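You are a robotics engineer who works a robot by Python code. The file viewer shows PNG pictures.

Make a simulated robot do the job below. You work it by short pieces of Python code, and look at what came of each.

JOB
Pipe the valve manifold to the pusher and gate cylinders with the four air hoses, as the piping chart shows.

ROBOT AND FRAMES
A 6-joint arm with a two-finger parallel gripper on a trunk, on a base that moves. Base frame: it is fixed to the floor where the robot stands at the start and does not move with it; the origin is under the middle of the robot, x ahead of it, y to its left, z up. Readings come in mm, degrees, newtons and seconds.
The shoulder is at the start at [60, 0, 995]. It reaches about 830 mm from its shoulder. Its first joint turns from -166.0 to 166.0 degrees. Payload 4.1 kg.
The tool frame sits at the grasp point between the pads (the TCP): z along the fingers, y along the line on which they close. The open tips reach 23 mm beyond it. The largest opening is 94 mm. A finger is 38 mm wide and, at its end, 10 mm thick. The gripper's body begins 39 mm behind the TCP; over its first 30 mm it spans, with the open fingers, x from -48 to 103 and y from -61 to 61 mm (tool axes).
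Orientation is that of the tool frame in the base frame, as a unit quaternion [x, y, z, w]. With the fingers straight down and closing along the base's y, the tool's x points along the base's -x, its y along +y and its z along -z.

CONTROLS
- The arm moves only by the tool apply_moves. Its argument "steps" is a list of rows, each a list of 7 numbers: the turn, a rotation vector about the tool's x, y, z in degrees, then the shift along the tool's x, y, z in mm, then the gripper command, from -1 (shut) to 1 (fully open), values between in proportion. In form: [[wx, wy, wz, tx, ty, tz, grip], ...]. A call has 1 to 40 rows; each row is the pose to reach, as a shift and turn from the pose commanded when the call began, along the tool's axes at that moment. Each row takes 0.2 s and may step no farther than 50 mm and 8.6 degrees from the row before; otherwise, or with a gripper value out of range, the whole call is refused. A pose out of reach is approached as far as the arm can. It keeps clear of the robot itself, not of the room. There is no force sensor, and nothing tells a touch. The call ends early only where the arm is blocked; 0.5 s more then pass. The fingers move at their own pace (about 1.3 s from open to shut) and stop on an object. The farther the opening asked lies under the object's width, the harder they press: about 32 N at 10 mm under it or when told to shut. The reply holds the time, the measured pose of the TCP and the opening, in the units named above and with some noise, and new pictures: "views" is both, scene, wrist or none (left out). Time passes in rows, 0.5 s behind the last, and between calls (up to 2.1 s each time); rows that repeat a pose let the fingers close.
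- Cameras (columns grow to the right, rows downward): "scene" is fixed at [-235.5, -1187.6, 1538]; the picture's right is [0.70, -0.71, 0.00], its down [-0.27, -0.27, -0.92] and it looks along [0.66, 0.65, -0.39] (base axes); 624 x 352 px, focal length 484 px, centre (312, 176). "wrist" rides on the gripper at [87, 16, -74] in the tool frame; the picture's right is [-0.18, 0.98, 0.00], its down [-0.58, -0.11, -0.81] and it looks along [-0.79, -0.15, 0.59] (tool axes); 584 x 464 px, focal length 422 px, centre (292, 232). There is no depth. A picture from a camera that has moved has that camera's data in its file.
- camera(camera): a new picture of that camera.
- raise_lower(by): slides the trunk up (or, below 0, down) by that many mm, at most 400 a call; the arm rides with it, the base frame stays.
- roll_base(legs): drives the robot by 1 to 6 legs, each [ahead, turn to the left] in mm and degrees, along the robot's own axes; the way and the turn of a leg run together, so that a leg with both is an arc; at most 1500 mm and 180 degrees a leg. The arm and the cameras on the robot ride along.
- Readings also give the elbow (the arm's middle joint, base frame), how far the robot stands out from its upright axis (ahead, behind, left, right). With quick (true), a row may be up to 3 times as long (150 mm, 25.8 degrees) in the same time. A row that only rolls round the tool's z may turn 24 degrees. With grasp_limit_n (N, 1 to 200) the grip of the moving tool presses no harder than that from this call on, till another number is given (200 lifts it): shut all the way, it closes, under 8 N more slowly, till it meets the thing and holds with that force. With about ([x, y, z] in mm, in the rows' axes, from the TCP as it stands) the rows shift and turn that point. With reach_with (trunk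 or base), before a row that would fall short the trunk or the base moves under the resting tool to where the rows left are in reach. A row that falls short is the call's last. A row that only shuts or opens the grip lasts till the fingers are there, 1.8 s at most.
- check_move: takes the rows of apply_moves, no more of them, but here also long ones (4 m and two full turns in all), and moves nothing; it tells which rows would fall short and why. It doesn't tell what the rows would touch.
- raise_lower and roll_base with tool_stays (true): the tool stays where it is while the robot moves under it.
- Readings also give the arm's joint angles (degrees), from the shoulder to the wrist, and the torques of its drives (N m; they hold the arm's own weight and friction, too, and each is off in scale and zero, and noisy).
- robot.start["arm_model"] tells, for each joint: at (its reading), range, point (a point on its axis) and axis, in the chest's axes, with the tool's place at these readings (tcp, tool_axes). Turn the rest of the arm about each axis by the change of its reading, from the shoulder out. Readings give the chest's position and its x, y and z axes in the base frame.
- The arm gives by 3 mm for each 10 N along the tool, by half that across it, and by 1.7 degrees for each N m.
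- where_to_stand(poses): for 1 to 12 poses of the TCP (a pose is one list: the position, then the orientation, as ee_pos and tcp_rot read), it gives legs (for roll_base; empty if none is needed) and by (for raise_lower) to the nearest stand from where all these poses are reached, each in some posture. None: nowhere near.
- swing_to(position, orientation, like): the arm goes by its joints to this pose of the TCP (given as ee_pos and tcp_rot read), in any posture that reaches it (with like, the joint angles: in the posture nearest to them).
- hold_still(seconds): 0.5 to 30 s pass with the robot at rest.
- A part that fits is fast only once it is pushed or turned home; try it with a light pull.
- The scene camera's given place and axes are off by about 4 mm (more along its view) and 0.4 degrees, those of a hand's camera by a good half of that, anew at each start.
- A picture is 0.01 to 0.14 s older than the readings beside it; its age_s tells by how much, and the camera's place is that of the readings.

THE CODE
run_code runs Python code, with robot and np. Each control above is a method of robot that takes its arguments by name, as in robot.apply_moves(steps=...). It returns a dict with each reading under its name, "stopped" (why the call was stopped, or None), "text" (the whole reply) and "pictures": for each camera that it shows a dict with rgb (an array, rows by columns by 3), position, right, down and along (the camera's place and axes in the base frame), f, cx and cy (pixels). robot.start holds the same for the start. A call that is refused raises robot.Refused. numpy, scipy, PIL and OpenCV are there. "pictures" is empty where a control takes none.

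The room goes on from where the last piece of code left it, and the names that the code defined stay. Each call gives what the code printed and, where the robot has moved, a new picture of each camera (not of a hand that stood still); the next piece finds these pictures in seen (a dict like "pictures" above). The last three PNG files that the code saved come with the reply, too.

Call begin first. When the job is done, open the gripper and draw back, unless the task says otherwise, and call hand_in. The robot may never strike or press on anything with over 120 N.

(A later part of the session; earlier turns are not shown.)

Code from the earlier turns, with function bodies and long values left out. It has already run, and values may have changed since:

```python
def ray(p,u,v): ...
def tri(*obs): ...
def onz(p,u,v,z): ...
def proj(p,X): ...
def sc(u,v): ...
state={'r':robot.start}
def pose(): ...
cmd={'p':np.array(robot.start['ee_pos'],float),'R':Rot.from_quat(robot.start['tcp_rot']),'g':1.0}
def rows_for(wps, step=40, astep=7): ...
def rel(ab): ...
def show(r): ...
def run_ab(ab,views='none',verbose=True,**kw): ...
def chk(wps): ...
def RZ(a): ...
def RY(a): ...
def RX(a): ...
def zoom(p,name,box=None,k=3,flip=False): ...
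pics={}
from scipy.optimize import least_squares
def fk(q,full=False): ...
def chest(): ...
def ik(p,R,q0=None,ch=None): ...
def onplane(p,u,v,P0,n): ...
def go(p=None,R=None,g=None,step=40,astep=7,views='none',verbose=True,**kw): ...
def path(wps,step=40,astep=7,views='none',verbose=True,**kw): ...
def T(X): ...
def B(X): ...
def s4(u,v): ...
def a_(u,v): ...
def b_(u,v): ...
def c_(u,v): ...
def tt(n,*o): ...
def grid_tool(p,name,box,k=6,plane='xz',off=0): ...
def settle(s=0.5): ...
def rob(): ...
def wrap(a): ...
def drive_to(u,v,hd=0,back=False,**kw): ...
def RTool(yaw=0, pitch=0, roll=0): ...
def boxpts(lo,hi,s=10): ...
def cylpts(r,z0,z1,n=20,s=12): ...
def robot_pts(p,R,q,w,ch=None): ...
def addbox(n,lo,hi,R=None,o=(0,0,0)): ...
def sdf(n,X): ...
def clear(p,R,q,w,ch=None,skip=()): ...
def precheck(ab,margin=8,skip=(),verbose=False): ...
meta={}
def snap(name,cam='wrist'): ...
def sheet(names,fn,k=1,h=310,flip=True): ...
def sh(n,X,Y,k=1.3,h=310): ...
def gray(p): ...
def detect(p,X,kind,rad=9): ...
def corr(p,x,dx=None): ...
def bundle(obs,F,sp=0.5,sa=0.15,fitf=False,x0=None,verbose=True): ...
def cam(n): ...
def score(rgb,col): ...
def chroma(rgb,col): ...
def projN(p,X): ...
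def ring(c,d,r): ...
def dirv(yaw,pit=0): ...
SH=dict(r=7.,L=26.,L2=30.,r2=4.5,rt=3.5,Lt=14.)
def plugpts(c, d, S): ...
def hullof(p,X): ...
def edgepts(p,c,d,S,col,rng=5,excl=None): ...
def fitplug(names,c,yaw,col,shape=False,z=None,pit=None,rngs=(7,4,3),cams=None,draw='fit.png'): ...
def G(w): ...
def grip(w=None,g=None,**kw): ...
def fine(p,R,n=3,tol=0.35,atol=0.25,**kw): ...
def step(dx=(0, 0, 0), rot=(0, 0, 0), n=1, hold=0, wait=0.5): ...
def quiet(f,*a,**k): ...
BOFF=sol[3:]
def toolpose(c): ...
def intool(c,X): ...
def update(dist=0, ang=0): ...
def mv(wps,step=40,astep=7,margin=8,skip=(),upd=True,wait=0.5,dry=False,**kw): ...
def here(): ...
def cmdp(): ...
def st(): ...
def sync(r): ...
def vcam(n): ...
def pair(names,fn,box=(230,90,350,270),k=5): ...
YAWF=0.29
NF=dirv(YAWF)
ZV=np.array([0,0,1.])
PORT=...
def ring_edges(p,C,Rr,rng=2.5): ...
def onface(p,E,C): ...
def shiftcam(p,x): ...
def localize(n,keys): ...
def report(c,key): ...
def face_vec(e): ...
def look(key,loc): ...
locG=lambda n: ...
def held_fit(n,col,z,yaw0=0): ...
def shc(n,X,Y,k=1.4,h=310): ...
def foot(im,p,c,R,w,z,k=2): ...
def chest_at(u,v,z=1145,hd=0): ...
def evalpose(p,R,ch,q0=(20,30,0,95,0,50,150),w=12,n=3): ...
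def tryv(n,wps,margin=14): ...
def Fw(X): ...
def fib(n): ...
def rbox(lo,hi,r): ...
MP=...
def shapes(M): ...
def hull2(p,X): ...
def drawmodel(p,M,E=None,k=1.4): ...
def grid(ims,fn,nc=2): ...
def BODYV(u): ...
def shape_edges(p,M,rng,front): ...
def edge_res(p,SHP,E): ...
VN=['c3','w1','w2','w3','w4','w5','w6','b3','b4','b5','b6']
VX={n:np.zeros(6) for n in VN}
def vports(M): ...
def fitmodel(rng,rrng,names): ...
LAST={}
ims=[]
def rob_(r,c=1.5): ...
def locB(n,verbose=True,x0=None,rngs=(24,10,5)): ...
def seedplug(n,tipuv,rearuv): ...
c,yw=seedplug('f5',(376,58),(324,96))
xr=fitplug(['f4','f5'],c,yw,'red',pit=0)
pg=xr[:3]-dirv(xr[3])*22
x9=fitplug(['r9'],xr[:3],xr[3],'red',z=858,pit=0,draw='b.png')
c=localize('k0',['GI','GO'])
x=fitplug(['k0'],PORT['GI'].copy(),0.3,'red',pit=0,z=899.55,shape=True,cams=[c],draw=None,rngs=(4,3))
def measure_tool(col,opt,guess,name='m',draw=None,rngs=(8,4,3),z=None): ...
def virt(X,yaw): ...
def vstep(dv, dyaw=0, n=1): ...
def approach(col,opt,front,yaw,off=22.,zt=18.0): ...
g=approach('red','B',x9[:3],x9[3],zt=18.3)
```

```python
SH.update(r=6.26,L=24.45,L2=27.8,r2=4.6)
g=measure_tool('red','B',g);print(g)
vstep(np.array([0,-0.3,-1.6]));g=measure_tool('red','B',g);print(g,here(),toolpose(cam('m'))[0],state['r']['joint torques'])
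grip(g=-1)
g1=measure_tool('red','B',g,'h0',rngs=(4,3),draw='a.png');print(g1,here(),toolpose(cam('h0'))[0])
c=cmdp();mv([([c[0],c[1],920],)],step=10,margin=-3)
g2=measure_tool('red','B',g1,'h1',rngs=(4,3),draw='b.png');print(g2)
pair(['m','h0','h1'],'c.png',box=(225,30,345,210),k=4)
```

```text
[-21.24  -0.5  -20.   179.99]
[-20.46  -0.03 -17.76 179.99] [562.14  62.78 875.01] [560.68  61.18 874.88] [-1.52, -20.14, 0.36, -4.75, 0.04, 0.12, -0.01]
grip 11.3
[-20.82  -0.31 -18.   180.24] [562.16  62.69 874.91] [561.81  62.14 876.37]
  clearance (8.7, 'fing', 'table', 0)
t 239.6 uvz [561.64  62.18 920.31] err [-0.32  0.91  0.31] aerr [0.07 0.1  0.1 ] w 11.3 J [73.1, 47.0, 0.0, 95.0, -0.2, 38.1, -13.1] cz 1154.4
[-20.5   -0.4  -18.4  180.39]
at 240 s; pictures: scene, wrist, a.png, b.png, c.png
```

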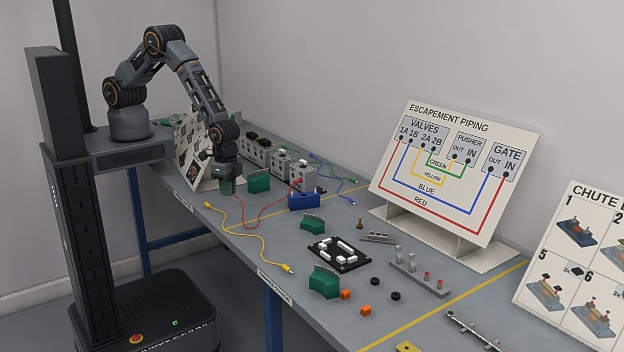

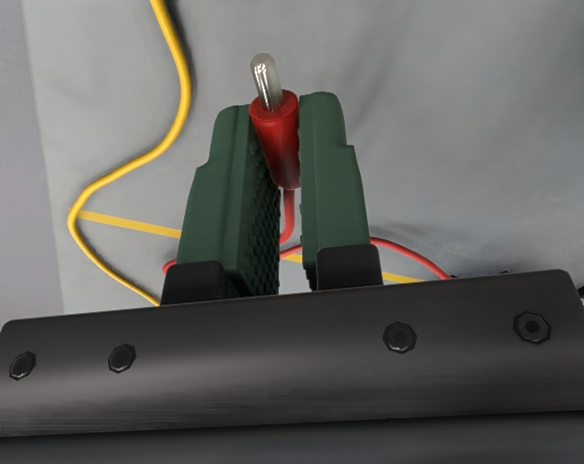

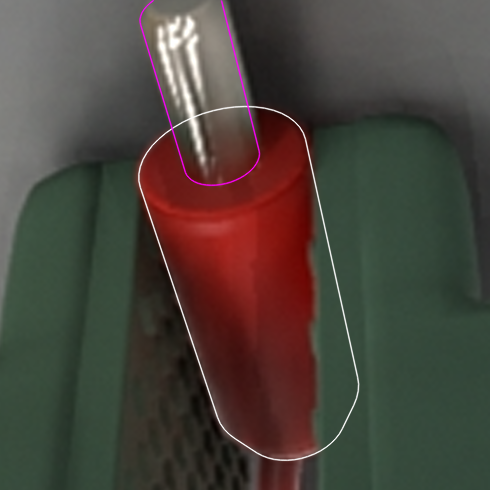

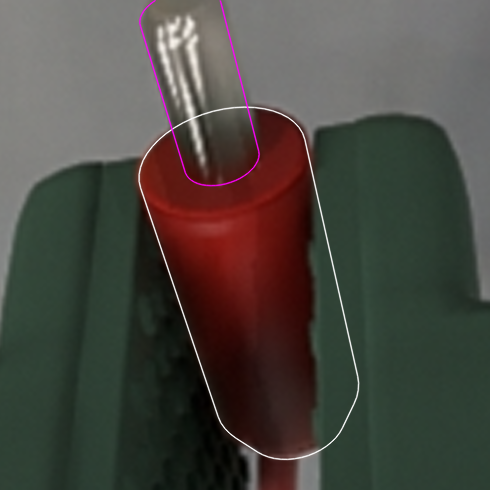

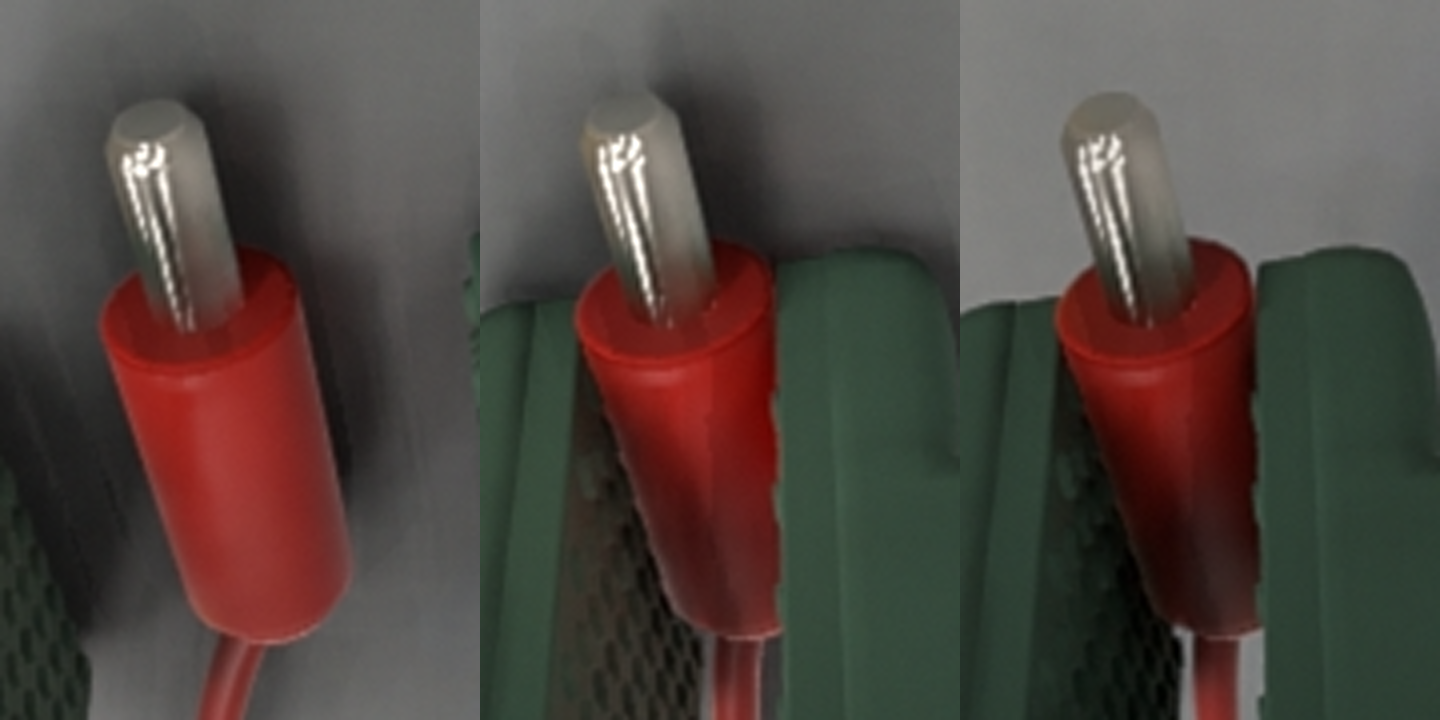

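```python
HELD=dict(front=np.array([20.95,-0.25,17.8]),dir=np.array([1.,0,0]))
mv([([590,50,1020],RTool(-60)),([670,40,1160],RTool(-90)),([760,70,1240],RTool(-130))],step=25,astep=5,margin=15)
zoom(snap('sc','scene'),'a.png',box=(170,40,370,240),k=4)
mv([([800,200,1230],RTool(-170)),([800,290,1170],RTool(-180+YAWF))],step=20,astep=5,margin=15)
zoom(snap('sc','scene'),'b.png',box=(170,40,370,240),k=4)
```

```text
clearance (53.2, 'cam', 'board', 7)
t 245.1 uvz [ 758.58   71.59 1240.11] err [-1.42  1.59  0.11] aerr [0.03 0.25 0.23] w 11.3 J [53.8, 43.0, 0.0, 43.0, 0.1, 94.0, 77.5] cz 1154.4
  clearance (107.2, 'fing', 'board', 13)
t 248.9 uvz [ 800.63  287.83 1169.71] err [ 0.63 -2.17 -0.29] aerr [-0.09  0.24 -0.01] w 11.3 J [32.6, 18.1, 0.0, 93.9, -0.1, 67.8, 148.1] cz 1154.4
at 249 s; pictures: scene, wrist, a.png, b.png
```

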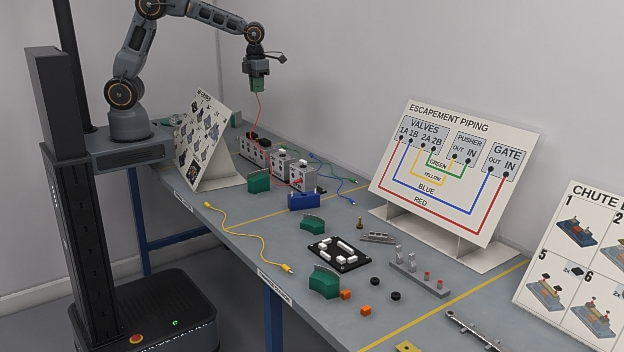

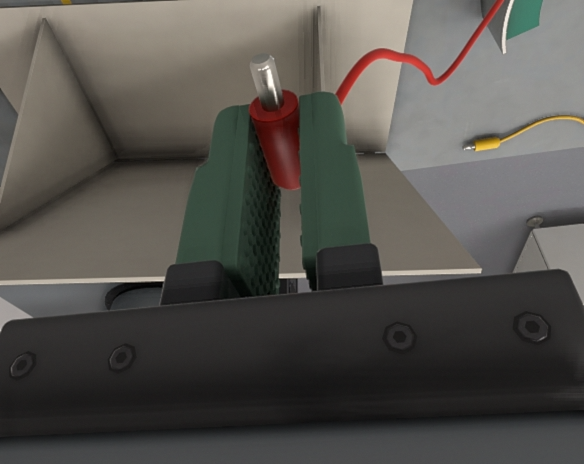

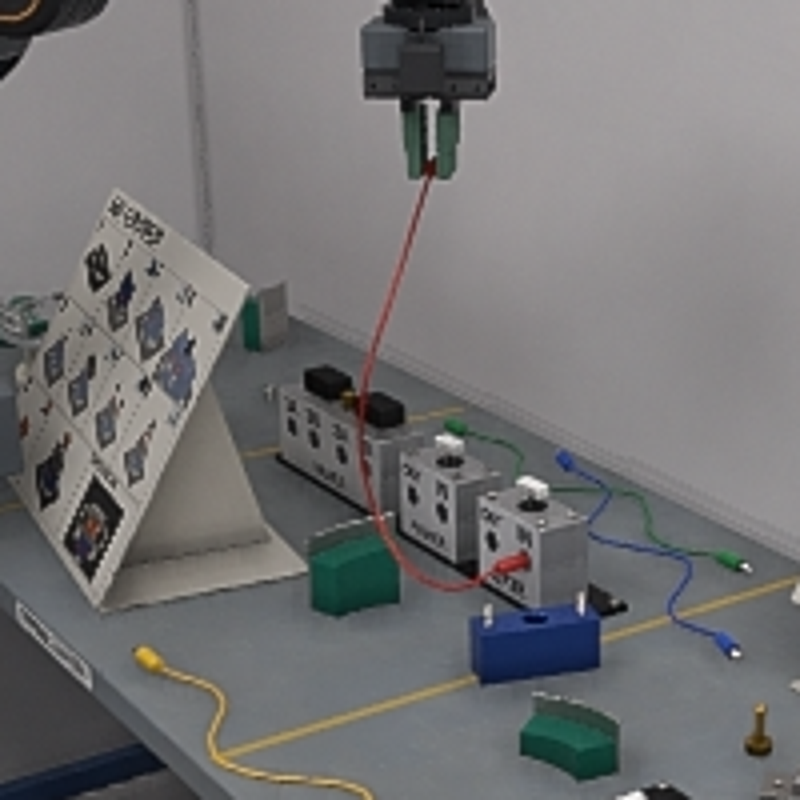

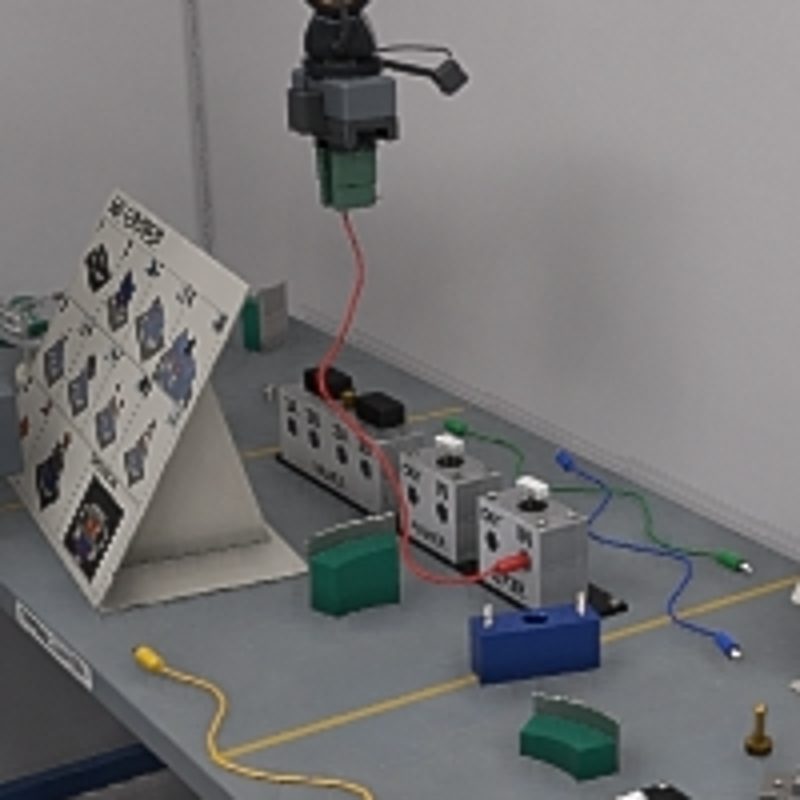

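```python
mv([([800,380,1090],),([795,420,1010],)],step=15,margin=12);print(state['r']['joint torques'])
zoom(snap('sc','scene'),'a.png',box=(190,80,340,220),k=6)
zoom(snap('t'),'b.png',k=1.5)
```

```text
clearance (30.1, 'fing', 'sol', 14)
t 252.8 uvz [ 794.66  419.52 1009.91] err [-0.34 -0.48 -0.09] aerr [-0.06  0.15 -0.01] w 11.3 J [16.7, 23.7, 0.0, 117.4, -0.2, 38.8, 164.2] cz 1154.4
[-1.56, -14.63, 0.39, -5.44, 0.07, 0.09, -0.01]
at 253 s; pictures: scene, wrist, a.png, b.png
```

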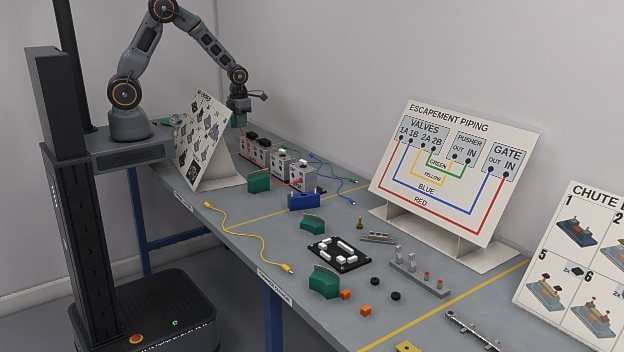

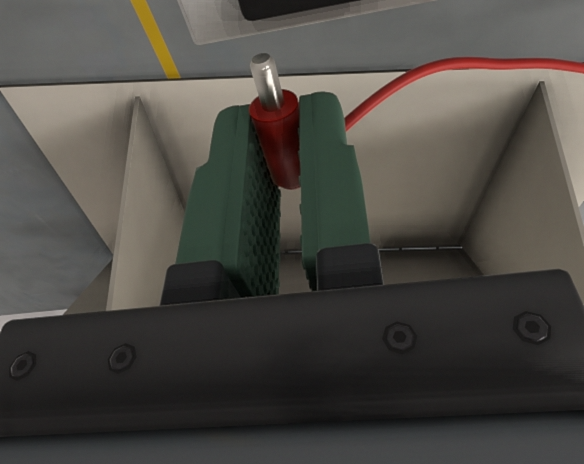

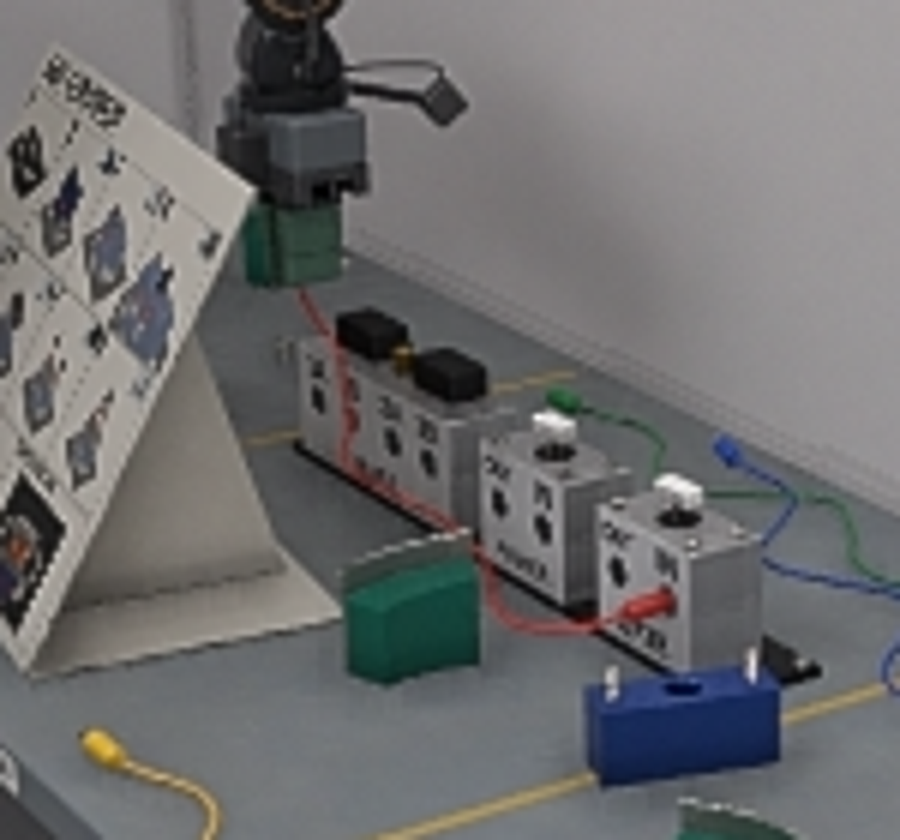

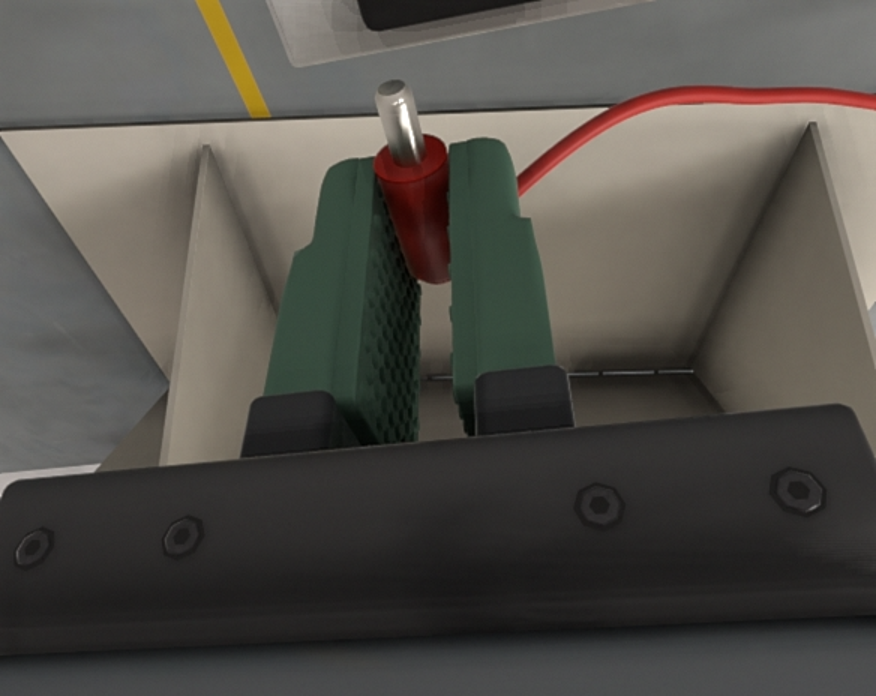

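```python
def preB(key,gap=6):
    return PORT[key]-NF*(HELD['front'][0]+12+gap)+ZV*HELD['front'][2]
q=preB('1A')
mv([([q[0],q[1],985],)],step=12,margin=12)
print(measure_tool('red','B',g2,'h2',rngs=(4,3),z=-17.8),measure_tool('red','B',g2,'h2',rngs=(4,3)))
mv([([q[0],q[1],935],),(q,)],step=10,margin=12)
e=look('1A',locB);print(state['r']['joint torques'])
grid([drawmodel(shiftcam(cam('i'),LAST['x']),MP,LAST['E'])],'b.png',1)
zoom(snap('sc','scene'),'a.png',box=(190,80,340,220),k=6)
```

```text
clearance (25.6, 'fing', 'sol', 1)
t 254.4 uvz [765.68 427.32 985.01] err [0.96 1.26 0.01] aerr [-0.04  0.1  -0.  ] w 11.3 J [16.8, 23.5, 0.0, 124.1, -0.2, 32.3, 164.2] cz 1154.4
[-20.79  -0.2  -17.8  179.96] [-20.67  -0.23 -17.95 179.84]
  clearance (19.5, 'fing', 'valv', 7)
t 257.0 uvz [763.92 428.01 917.51] err [-0.8   1.96 -0.08] aerr [-0.03  0.08 -0.  ] w 11.3 J [16.8, 34.0, 0.0, 123.6, -0.3, 22.3, 164.2] cz 1154.4
  locB {'blk': 37, 'sa': 66, 'sb': 0, 'hx': 0} shift [-0.85 -0.38 -0.78 -0.05  0.02  0.06] sd [0.43 0.26 0.51] med 0.18
  tip-port (in,left,up) [-6.45  0.62  1.7 ] front gap 18.45 axis yaw,pitch [0.07 0.09]
[-1.6, -15.46, 0.44, -3.67, 0.07, 0.07, -0.02]
at 257 s; pictures: scene, wrist, b.png, a.png
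```

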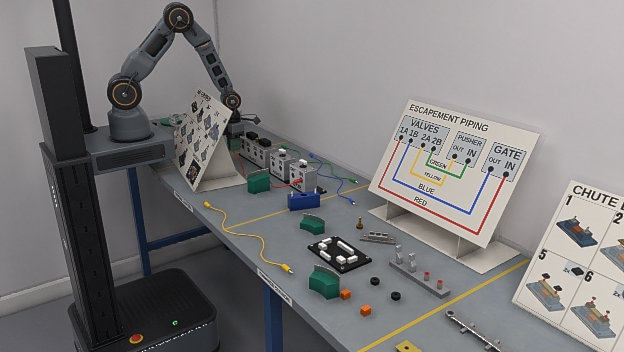

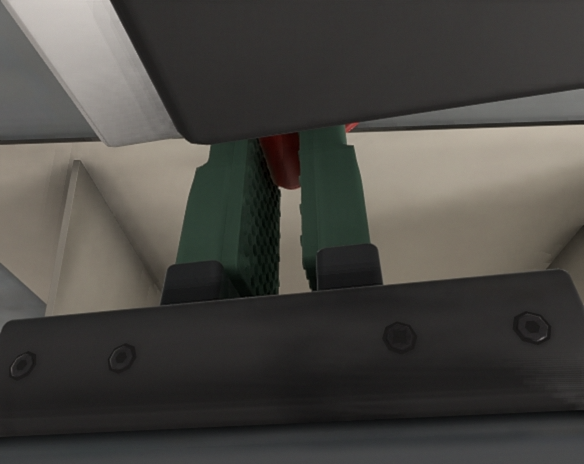

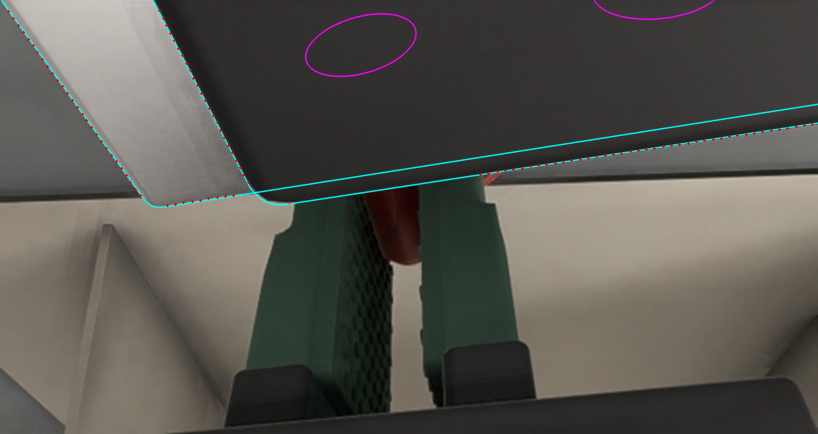

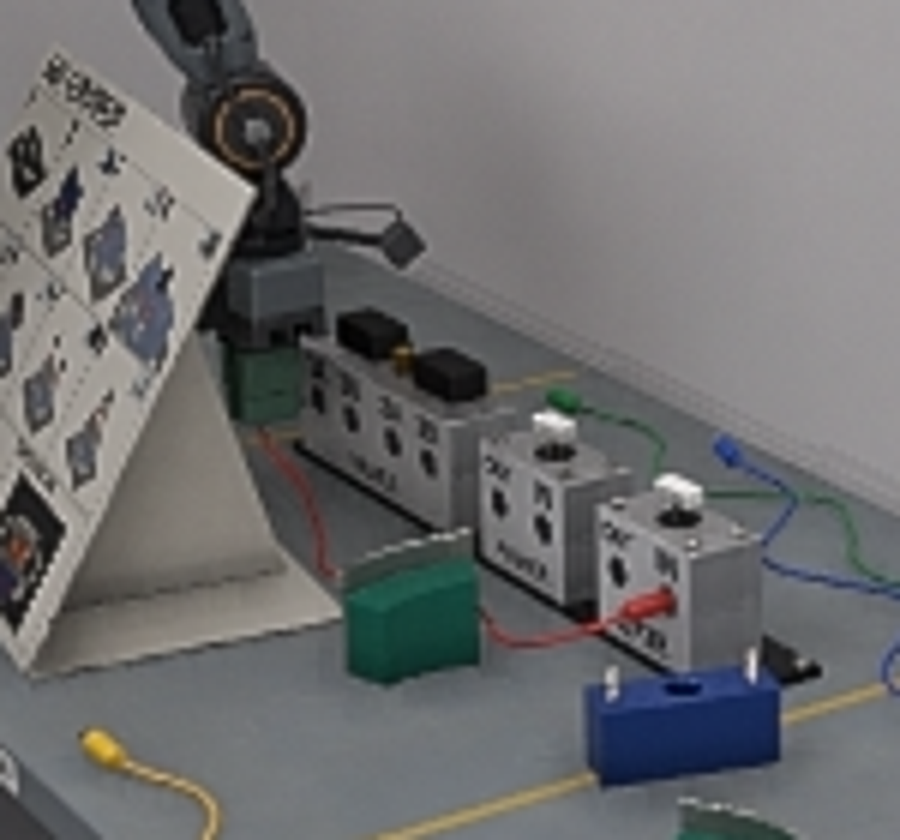

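```python
def look(key,loc):
    snap('i');c=loc('i');e=report(c,key);print('     loc TCP',toolpose(c)[0],'ee',here(),'camraw',toolpose(cam('i'))[0],'tau',state['r']['joint torques']);return e
step(face_vec([1.5,-0.6,-1.4]));e=look('1A',locB)
step(face_vec([-3-e[0],-e[1]*.7,-e[2]*.7]));e=look('1A',locB)
```

```text
locB {'blk': 34, 'sa': 65, 'sb': 0, 'hx': 0} shift [-0.54  0.02  0.46  0.01  0.02  0.  ] sd [0.46 0.27 0.5 ] med 0.04
  tip-port (in,left,up) [-5.6  -0.01 -0.27] front gap 17.6 axis yaw,pitch [0.1  0.12]
     loc TCP [765.08 425.78 917.25] ee [765.21 426.52 917.51] camraw [765.65 425.75 916.76] tau [-1.56, -15.45, 0.48, -3.66, 0.06, 0.05, -0.01]
  locB {'blk': 35, 'sa': 66, 'sb': 0, 'hx': 0} shift [ 0.94  0.4  -0.79  0.01 -0.03  0.01] sd [0.47 0.27 0.48] med 0.04
  tip-port (in,left,up) [-3.35 -0.44 -0.28] front gap 15.35 axis yaw,pitch [0.12 0.07]
     loc TCP [767.35 425.35 917.27] ee [768.04 425.51 918.71] camraw [766.38 424.95 918.1 ] tau [-1.54, -15.42, 0.47, -3.61, 0.06, 0.04, -0.01]
at 259 s; pictures: scene, wrist
```

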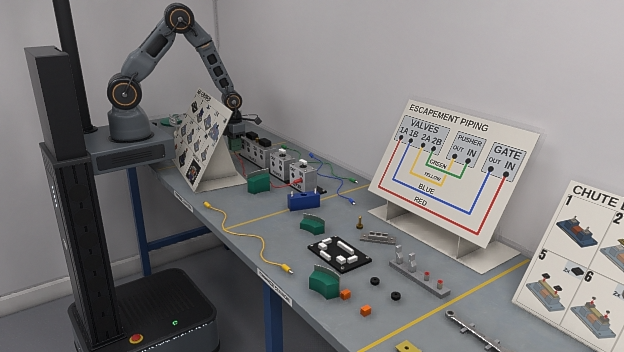

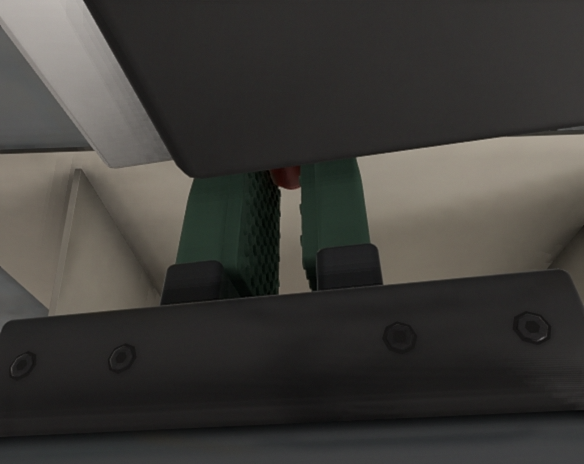

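```python
def force():
    t=state['r']['joint torques'];return float(np.hypot(t[5]-0.07,(t[4]-0.05)/max(0.3,abs(np.sin(np.radians(state['r']['joint angles'][5])))))/0.195)
tot=0
for i in range(3):
    step(face_vec([3,0.3 if i==0 else 0,0.1 if i==0 else 0]));tot+=3;e=look('1A',locB);print(tot,'F',round(force(),1))
    if force()>12: break
```

```text
locB {'blk': 36, 'sa': 77, 'sb': 0, 'hx': 0} shift [-0.15 -0.13  0.74  0.04  0.01 -0.02] sd [0.51 0.26 0.46] med 0.06
  tip-port (in,left,up) [-0.97 -0.09 -2.14] front gap 12.97 axis yaw,pitch [0.09 0.09]
     loc TCP [769.72 425.7  915.4 ] ee [770.51 425.36 916.61] camraw [769.89 425.75 914.61] tau [-1.73, -16.0, 0.36, -4.69, 0.09, -0.29, -0.01]
3 F 1.9
  locB {'blk': 36, 'sa': 78, 'sb': 0, 'hx': 0} shift [ 0.51  0.42 -0.66  0.02 -0.01  0.02] sd [0.52 0.26 0.46] med 0.07
  tip-port (in,left,up) [-0.05 -0.66 -1.12] front gap 12.05 axis yaw,pitch [ 0.04 -0.57]
     loc TCP [770.85 425.18 916.8 ] ee [770.72 425.29 917.01] camraw [770.34 424.78 917.46] tau [-2.52, -17.95, 0.43, -7.26, 0.23, -1.45, -0.02]
6 F 8.1
  locB {'blk': 35, 'sa': 79, 'sb': 0, 'hx': 0} shift [ 0.15 -1.15 -0.71  0.02  0.    0.02] sd [0.53 0.26 0.45] med 0.05
  tip-port (in,left,up) [-0.48 -0.24 -1.83] front gap 12.48 axis yaw,pitch [-0.01 -0.68]
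     loc TCP [770.46 425.59 916.15] ee [770.92 425.33 917.01] camraw [770.32 426.75 916.84] tau [-3.08, -18.11, 0.42, -9.38, 0.3, -2.41, -0.01]
9 F 13.1
at 262 s; pictures: scene, wrist
```

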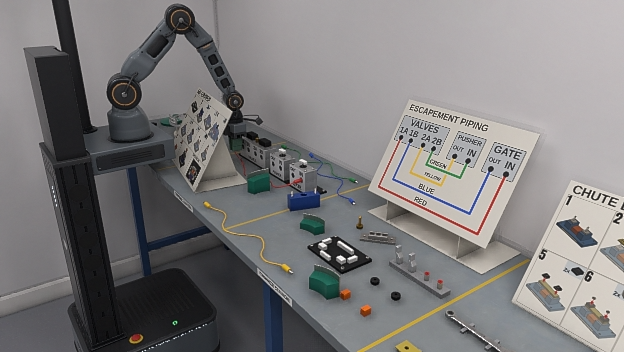

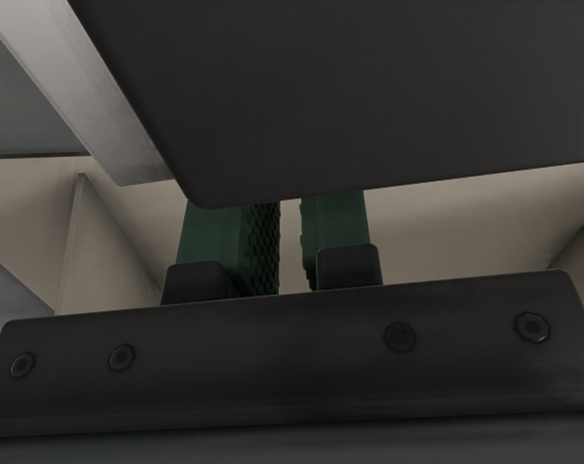

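```python
pics['i_prev']=pics['i']
step(face_vec([-11,0,0.8]),n=3);e=look('1A',locB);pics['i2']=pics['i']
pair(['h2','i2'],'a.png',box=(250,150,330,210),k=8)
```

```text
locB {'blk': 35, 'sa': 67, 'sb': 0, 'hx': 0} shift [ 0.55  0.67 -0.25  0.02 -0.01  0.  ] sd [0.47 0.26 0.48] med 0.05
  tip-port (in,left,up) [-4.04  0.08 -0.87] front gap 16.03 axis yaw,pitch [0.14 0.11]
     loc TCP [766.65 425.86 916.66] ee [766.06 426.88 917.31] camraw [766.09 425.17 916.92] tau [-1.54, -15.21, 0.45, -3.68, 0.07, 0.06, -0.01]
at 263 s; pictures: scene, wrist, a.png
```

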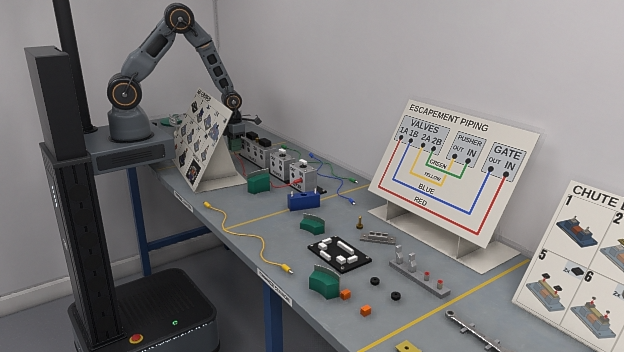

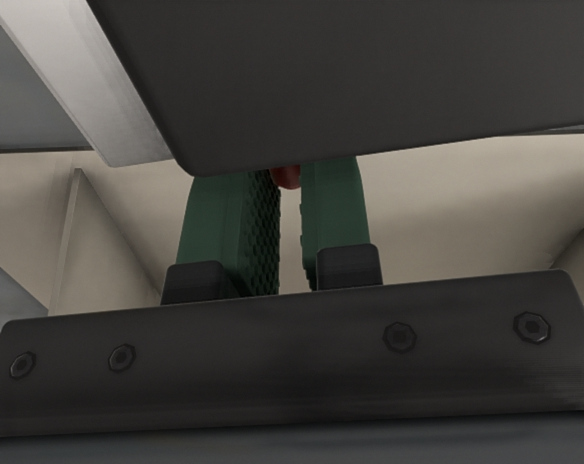

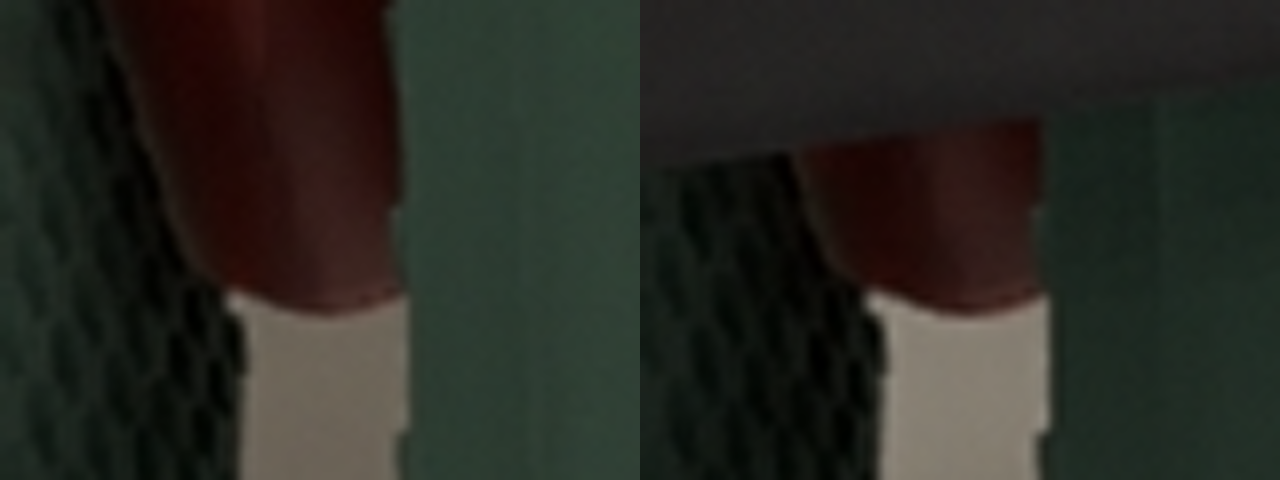

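```python
step(face_vec([2.0,0,1.6]));e=look('1A',locB)
for i in range(4):
    if abs(e[1])<0.5 and -0.2<e[2]<0.8 and e[0]>-2.4: break
    step(face_vec([np.clip(-1.7-e[0],-1,1),-e[1]*.8,(0.3-e[2])*.8]));e=look('1A',locB)
```

```text
locB {'blk': 37, 'sa': 66, 'sb': 0, 'hx': 0} shift [ 0.58 -1.26 -0.95  0.01 -0.01  0.02] sd [0.46 0.25 0.48] med 0.07
  tip-port (in,left,up) [-2.95  0.42  0.72] front gap 14.95 axis yaw,pitch [0.1  0.12]
     loc TCP [767.73 426.22 918.24] ee [767.48 425.82 920.11] camraw [767.14 427.49 919.21] tau [-1.56, -15.26, 0.44, -3.69, 0.07, 0.06, -0.01]
  locB {'blk': 37, 'sa': 67, 'sb': 0, 'hx': 0} shift [-0.19  0.53 -0.29 -0.02 -0.    0.03] sd [0.48 0.25 0.48] med 0.13
  tip-port (in,left,up) [-1.68 -0.47  1.17] front gap 13.68 axis yaw,pitch [0.07 0.02]
     loc TCP [769.04 425.36 918.75] ee [768.84 426.68 918.31] camraw [769.24 424.91 919.05] tau [-1.53, -15.36, 0.5, -3.7, 0.06, 0.06, -0.01]
  locB {'blk': 36, 'sa': 70, 'sb': 0, 'hx': 0} shift [ 0.09 -0.62 -0.07  0.02  0.   -0.  ] sd [0.48 0.26 0.47] med 0.06
  tip-port (in,left,up) [-1.98 -0.35 -0.33] front gap 13.98 axis yaw,pitch [0.16 0.14]
     loc TCP [768.7  425.44 917.18] ee [768.77 425.95 916.41] camraw [768.61 426.03 917.24] tau [-1.57, -15.4, 0.36, -3.78, 0.05, 0.06, -0.01]
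  locB {'blk': 39, 'sa': 70, 'sb': 0, 'hx': 0} shift [-0.33 -0.47 -0.73 -0.04  0.01  0.03] sd [0.47 0.24 0.46] med 0.08
  tip-port (in,left,up) [-0.91  0.22  1.  ] front gap 12.91 axis yaw,pitch [0.12 0.16]
     loc TCP [769.76 426.03 918.5 ] ee [770.62 427.51 918.11] camraw [770.11 426.6  919.24] tau [-1.53, -15.32, 0.36, -3.75, 0.06, 0.06, -0.02]
  locB {'blk': 37, 'sa': 69, 'sb': 0, 'hx': 0} shift [ 0.1   0.35 -0.32  0.01  0.    0.03] sd [0.48 0.25 0.48] med 0.07
  tip-port (in,left,up) [-1.56 -0.62  0.83] front gap 13.56 axis yaw,pitch [0.13 0.13]
     loc TCP [769.12 425.19 918.35] ee [770.77 426.72 917.71] camraw [769.04 424.87 918.66] tau [-1.58, -15.33, 0.39, -3.77, 0.07, 0.07, 0.0]
at 268 s; pictures: scene, wrist
```

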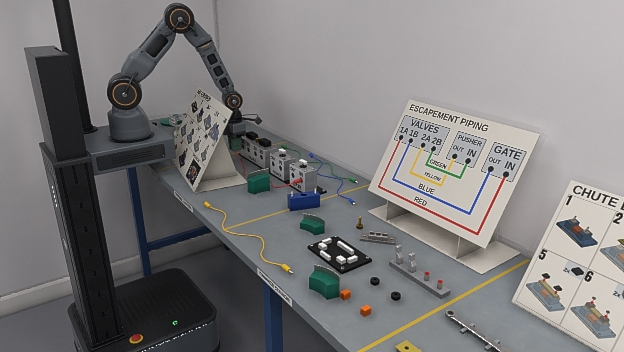

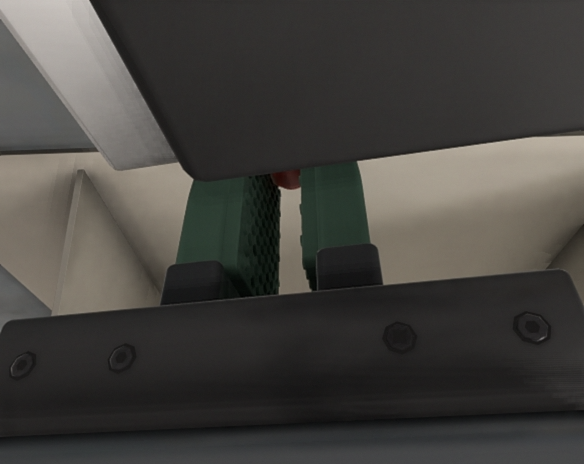

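```python
tot=0
for i in range(2):
    step(face_vec([3,0.3 if i==0 else 0,-0.1 if i==0 else 0]));tot+=3;e=look('1A',locB);print(tot,'F',round(force(),1))
    if force()>7: break
```

```text
locB {'blk': 39, 'sa': 74, 'sb': 0, 'hx': 0} shift [ 0.36  0.1  -0.7   0.01 -0.01  0.03] sd [0.49 0.24 0.46] med 0.07
  tip-port (in,left,up) [ 0.35 -0.11  0.51] front gap 11.65 axis yaw,pitch [0.02 0.06]
     loc TCP [771.05 425.77 918.07] ee [770.64 426.3  919.01] camraw [770.7  425.7  918.77] tau [-1.47, -15.48, 0.41, -3.77, 0.07, 0.05, -0.01]
3 F 0.3
  locB {'blk': 40, 'sa': 75, 'sb': 0, 'hx': 0} shift [-0.33  0.15  0.18  0.03  0.02  0.03] sd [0.5  0.23 0.44] med 0.05
  tip-port (in,left,up) [ 3.29 -0.18  1.12] front gap 8.71 axis yaw,pitch [0.17 0.14]
     loc TCP [773.97 425.62 918.63] ee [773.5  426.21 919.01] camraw [774.34 425.49 918.41] tau [-1.27, -15.06, 0.37, -4.62, 0.03, -0.44, 0.04]
6 F 2.6
at 270 s; pictures: scene, wrist
```

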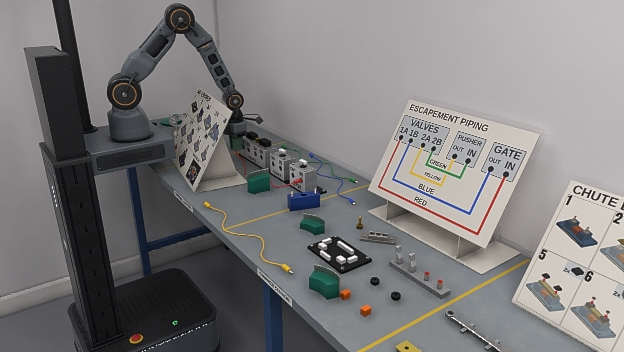

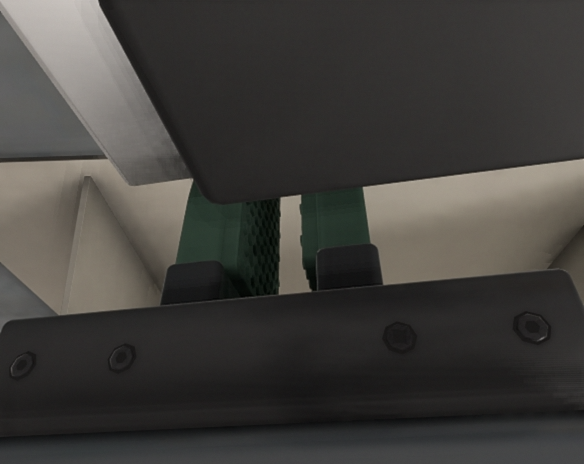

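```python
def seat(key,loc,maxn=8,F=19):
    global tot
    for i in range(maxn):
        d=3 if force()<12 else 2
        step(face_vec([d,0,0]));tot+=d;e=quiet(look,key,loc);print(tot,'tip',e,'F',round(force(),1),'ee',here())
        if force()>F: break
    return e
e=seat('1A',locB)
```

```text
9 tip [5.73 0.01 0.96] F 2.8 ee [777.23 425.88 918.41]
12 tip [6.62 0.11 0.9 ] F 5.8 ee [778.13 425.94 917.91]
15 tip [7.82 0.08 0.91] F 9.5 ee [777.92 425.39 919.71]
18 tip [11.45  0.12  0.86] F 8.6 ee [782.44 425.72 918.81]
21 tip [12.49  0.12  0.74] F 13.7 ee [784.48 425.68 919.91]
23 tip [12.48  0.14  0.72] F 17.9 ee [784.48 425.68 919.91]
25 tip [12.51  0.13  0.72] F 21.9 ee [784.48 425.68 919.91]
at 277 s; pictures: scene, wrist
```

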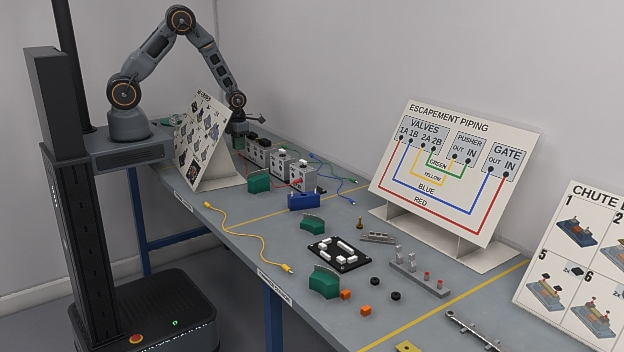

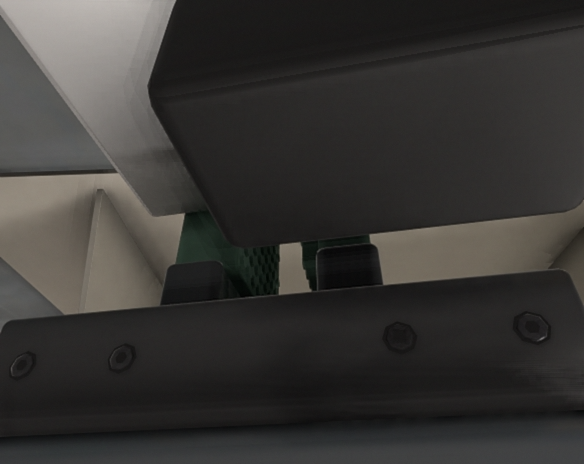

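```python
def pulltest(key,loc,neutral):
    global tot
    for tgt in (neutral,neutral-3.2,neutral+3,neutral):
        dx=tgt-tot;step(face_vec([dx,0,0]),n=3);tot=tgt;e=quiet(look,key,loc);print(round(tot,1),'tip',e,'tau6',state['r']['joint torques'][5])
pulltest('1A',locB,15)
grip(w=28)
c=cmdp();mv([([c[0]-4,c[1],c[2]+28],),([c[0]-4,c[1],1000],)],step=10,margin=1)
mv([([830,426,1010],RTool(-180,-8))],step=15,margin=10);snap('k2')
zoom(pics['k2'],'a.png',k=2)
```

```text
15 tip [12.66  0.08  0.89] tau6 0.04
11.8 tip [12.55  0.06  1.04] tau6 1.64
18 tip [12.56  0.12  0.82] tau6 -1.1
15 tip [12.54  0.16  0.82] tau6 -0.04
grip 28.1
  clearance (1.4, 'fing', 'valv', 0)
t 286.1 uvz [ 779.2   425.63 1001.11] err [-0.85 -1.24  1.11] aerr [-0.05 -0.28  0.11] w 28.1 J [16.3, 22.8, 0.0, 121.2, -0.2, 36.0, 164.7] cz 1153.6
  clearance (23.9, 'fing', 'sol', 0)
t 287.9 uvz [ 829.85  428.32 1009.91] err [-0.15  2.32 -0.09] aerr [ 0.11 -0.18  0.31] w 28.1 J [15.3, 25.1, 0.0, 115.4, 3.7, 32.0, 163.1] cz 1153.6
at 288 s; pictures: scene, wrist, a.png
```

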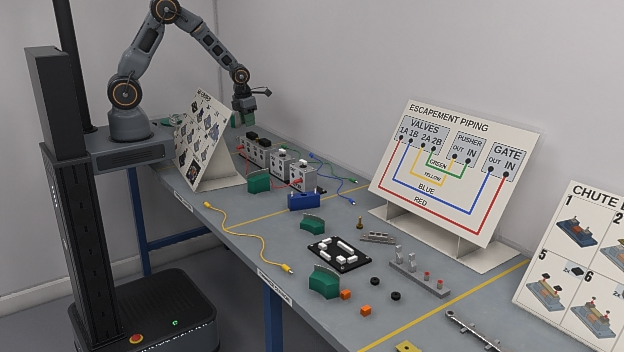

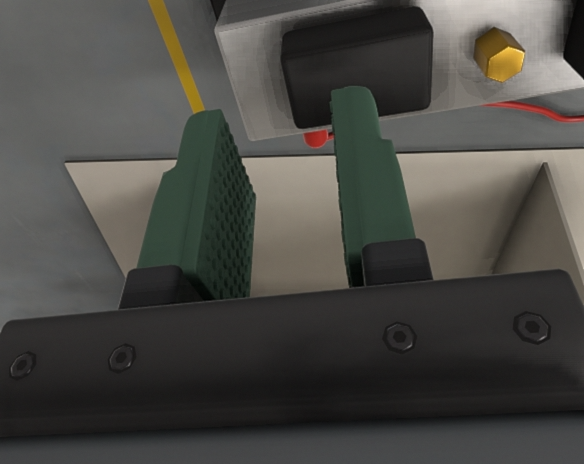

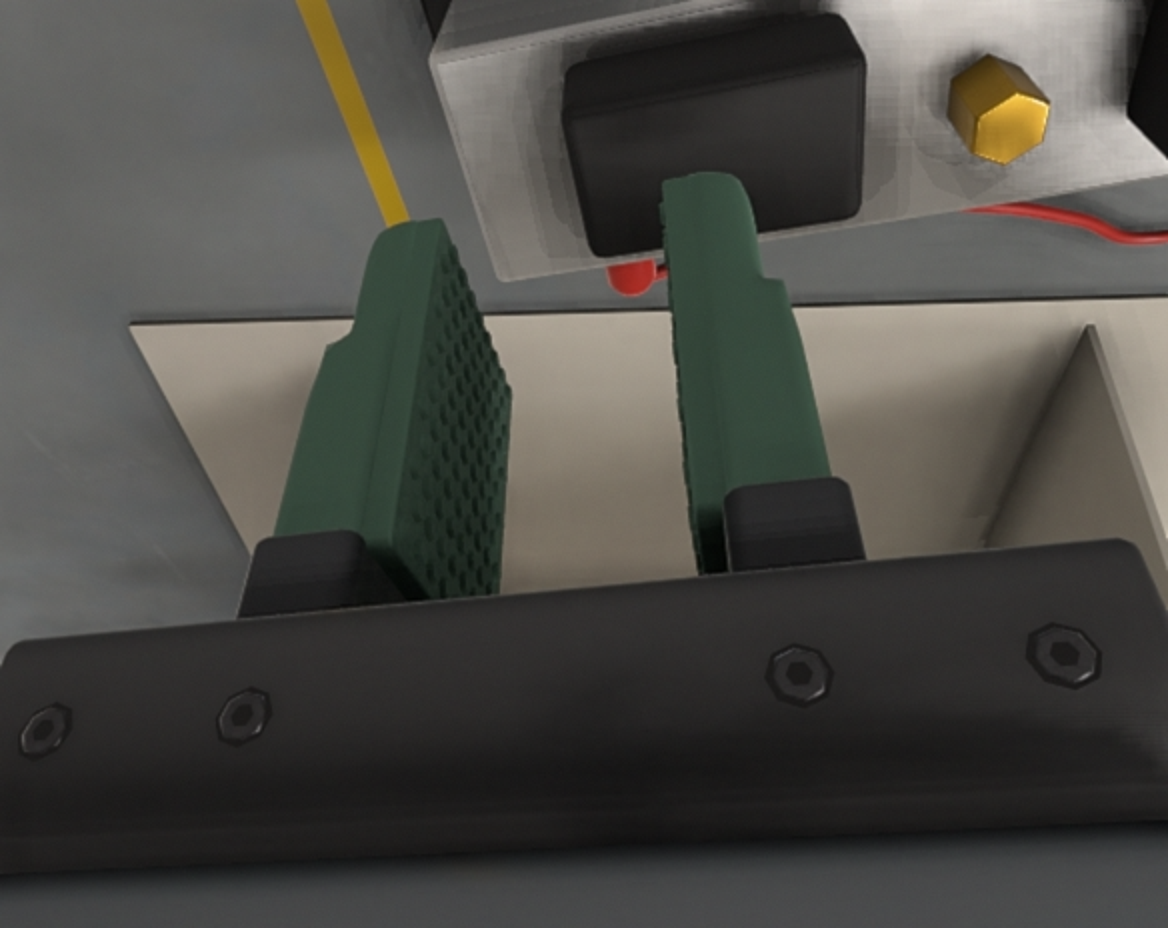

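```python
mv([([830,426,1130],RTool(-170),1.0),([790,430,1160],RTool(-85,-15))],margin=15);snap('k3')
mv([([780,230,1170],RTool(-85,-15))],margin=15);snap('k4')
mv([([640,60,1180],RTool(-85),G(34)),([520,70,1060],RTool(-88))],margin=15);snap('k5')
mv([([505,95,950],RTool(-88))],margin=15,step=25);snap('y1')
sheet(['k3','k4','k5','y1'],'s.png',1.4,flip=False)
```

```text
clearance (41.8, 'fing', 'board', 16)
t 292.1 uvz [ 792.27  428.13 1159.51] err [ 2.27 -1.87 -0.49] aerr [0.14 0.05 0.02] w 94.0 J [21.7, 11.0, 0.0, 106.4, 14.5, 69.9, 58.7] cz 1153.6
  clearance (46.4, 'fing', 'board', 0)
t 294.1 uvz [ 780.95  228.3  1169.31] err [ 0.95 -1.7  -0.69] aerr [-0.04  0.06  0.16] w 94.0 J [43.8, 27.6, 0.0, 81.2, 10.1, 82.6, 40.2] cz 1153.6
  clearance (40.7, 'fing', 'board', 1)
t 297.3 uvz [ 517.97   70.23 1060.61] err [-2.03  0.23  0.61] aerr [-0.11 -0.4  -0.37] w 34.1 J [77.9, 27.9, 0.0, 99.3, 0.0, 52.5, 11.0] cz 1153.6
  clearance (52.1, 'cam', 'board', 4)
t 299.2 uvz [506.61  96.11 953.01] err [1.61 1.11 3.01] aerr [ 0.07 -0.09  0.2 ] w 34.1 J [78.6, 36.6, 0.0, 107.9, 0.0, 35.4, 10.8] cz 1153.6
at 299 s; pictures: scene, wrist, s.png
```

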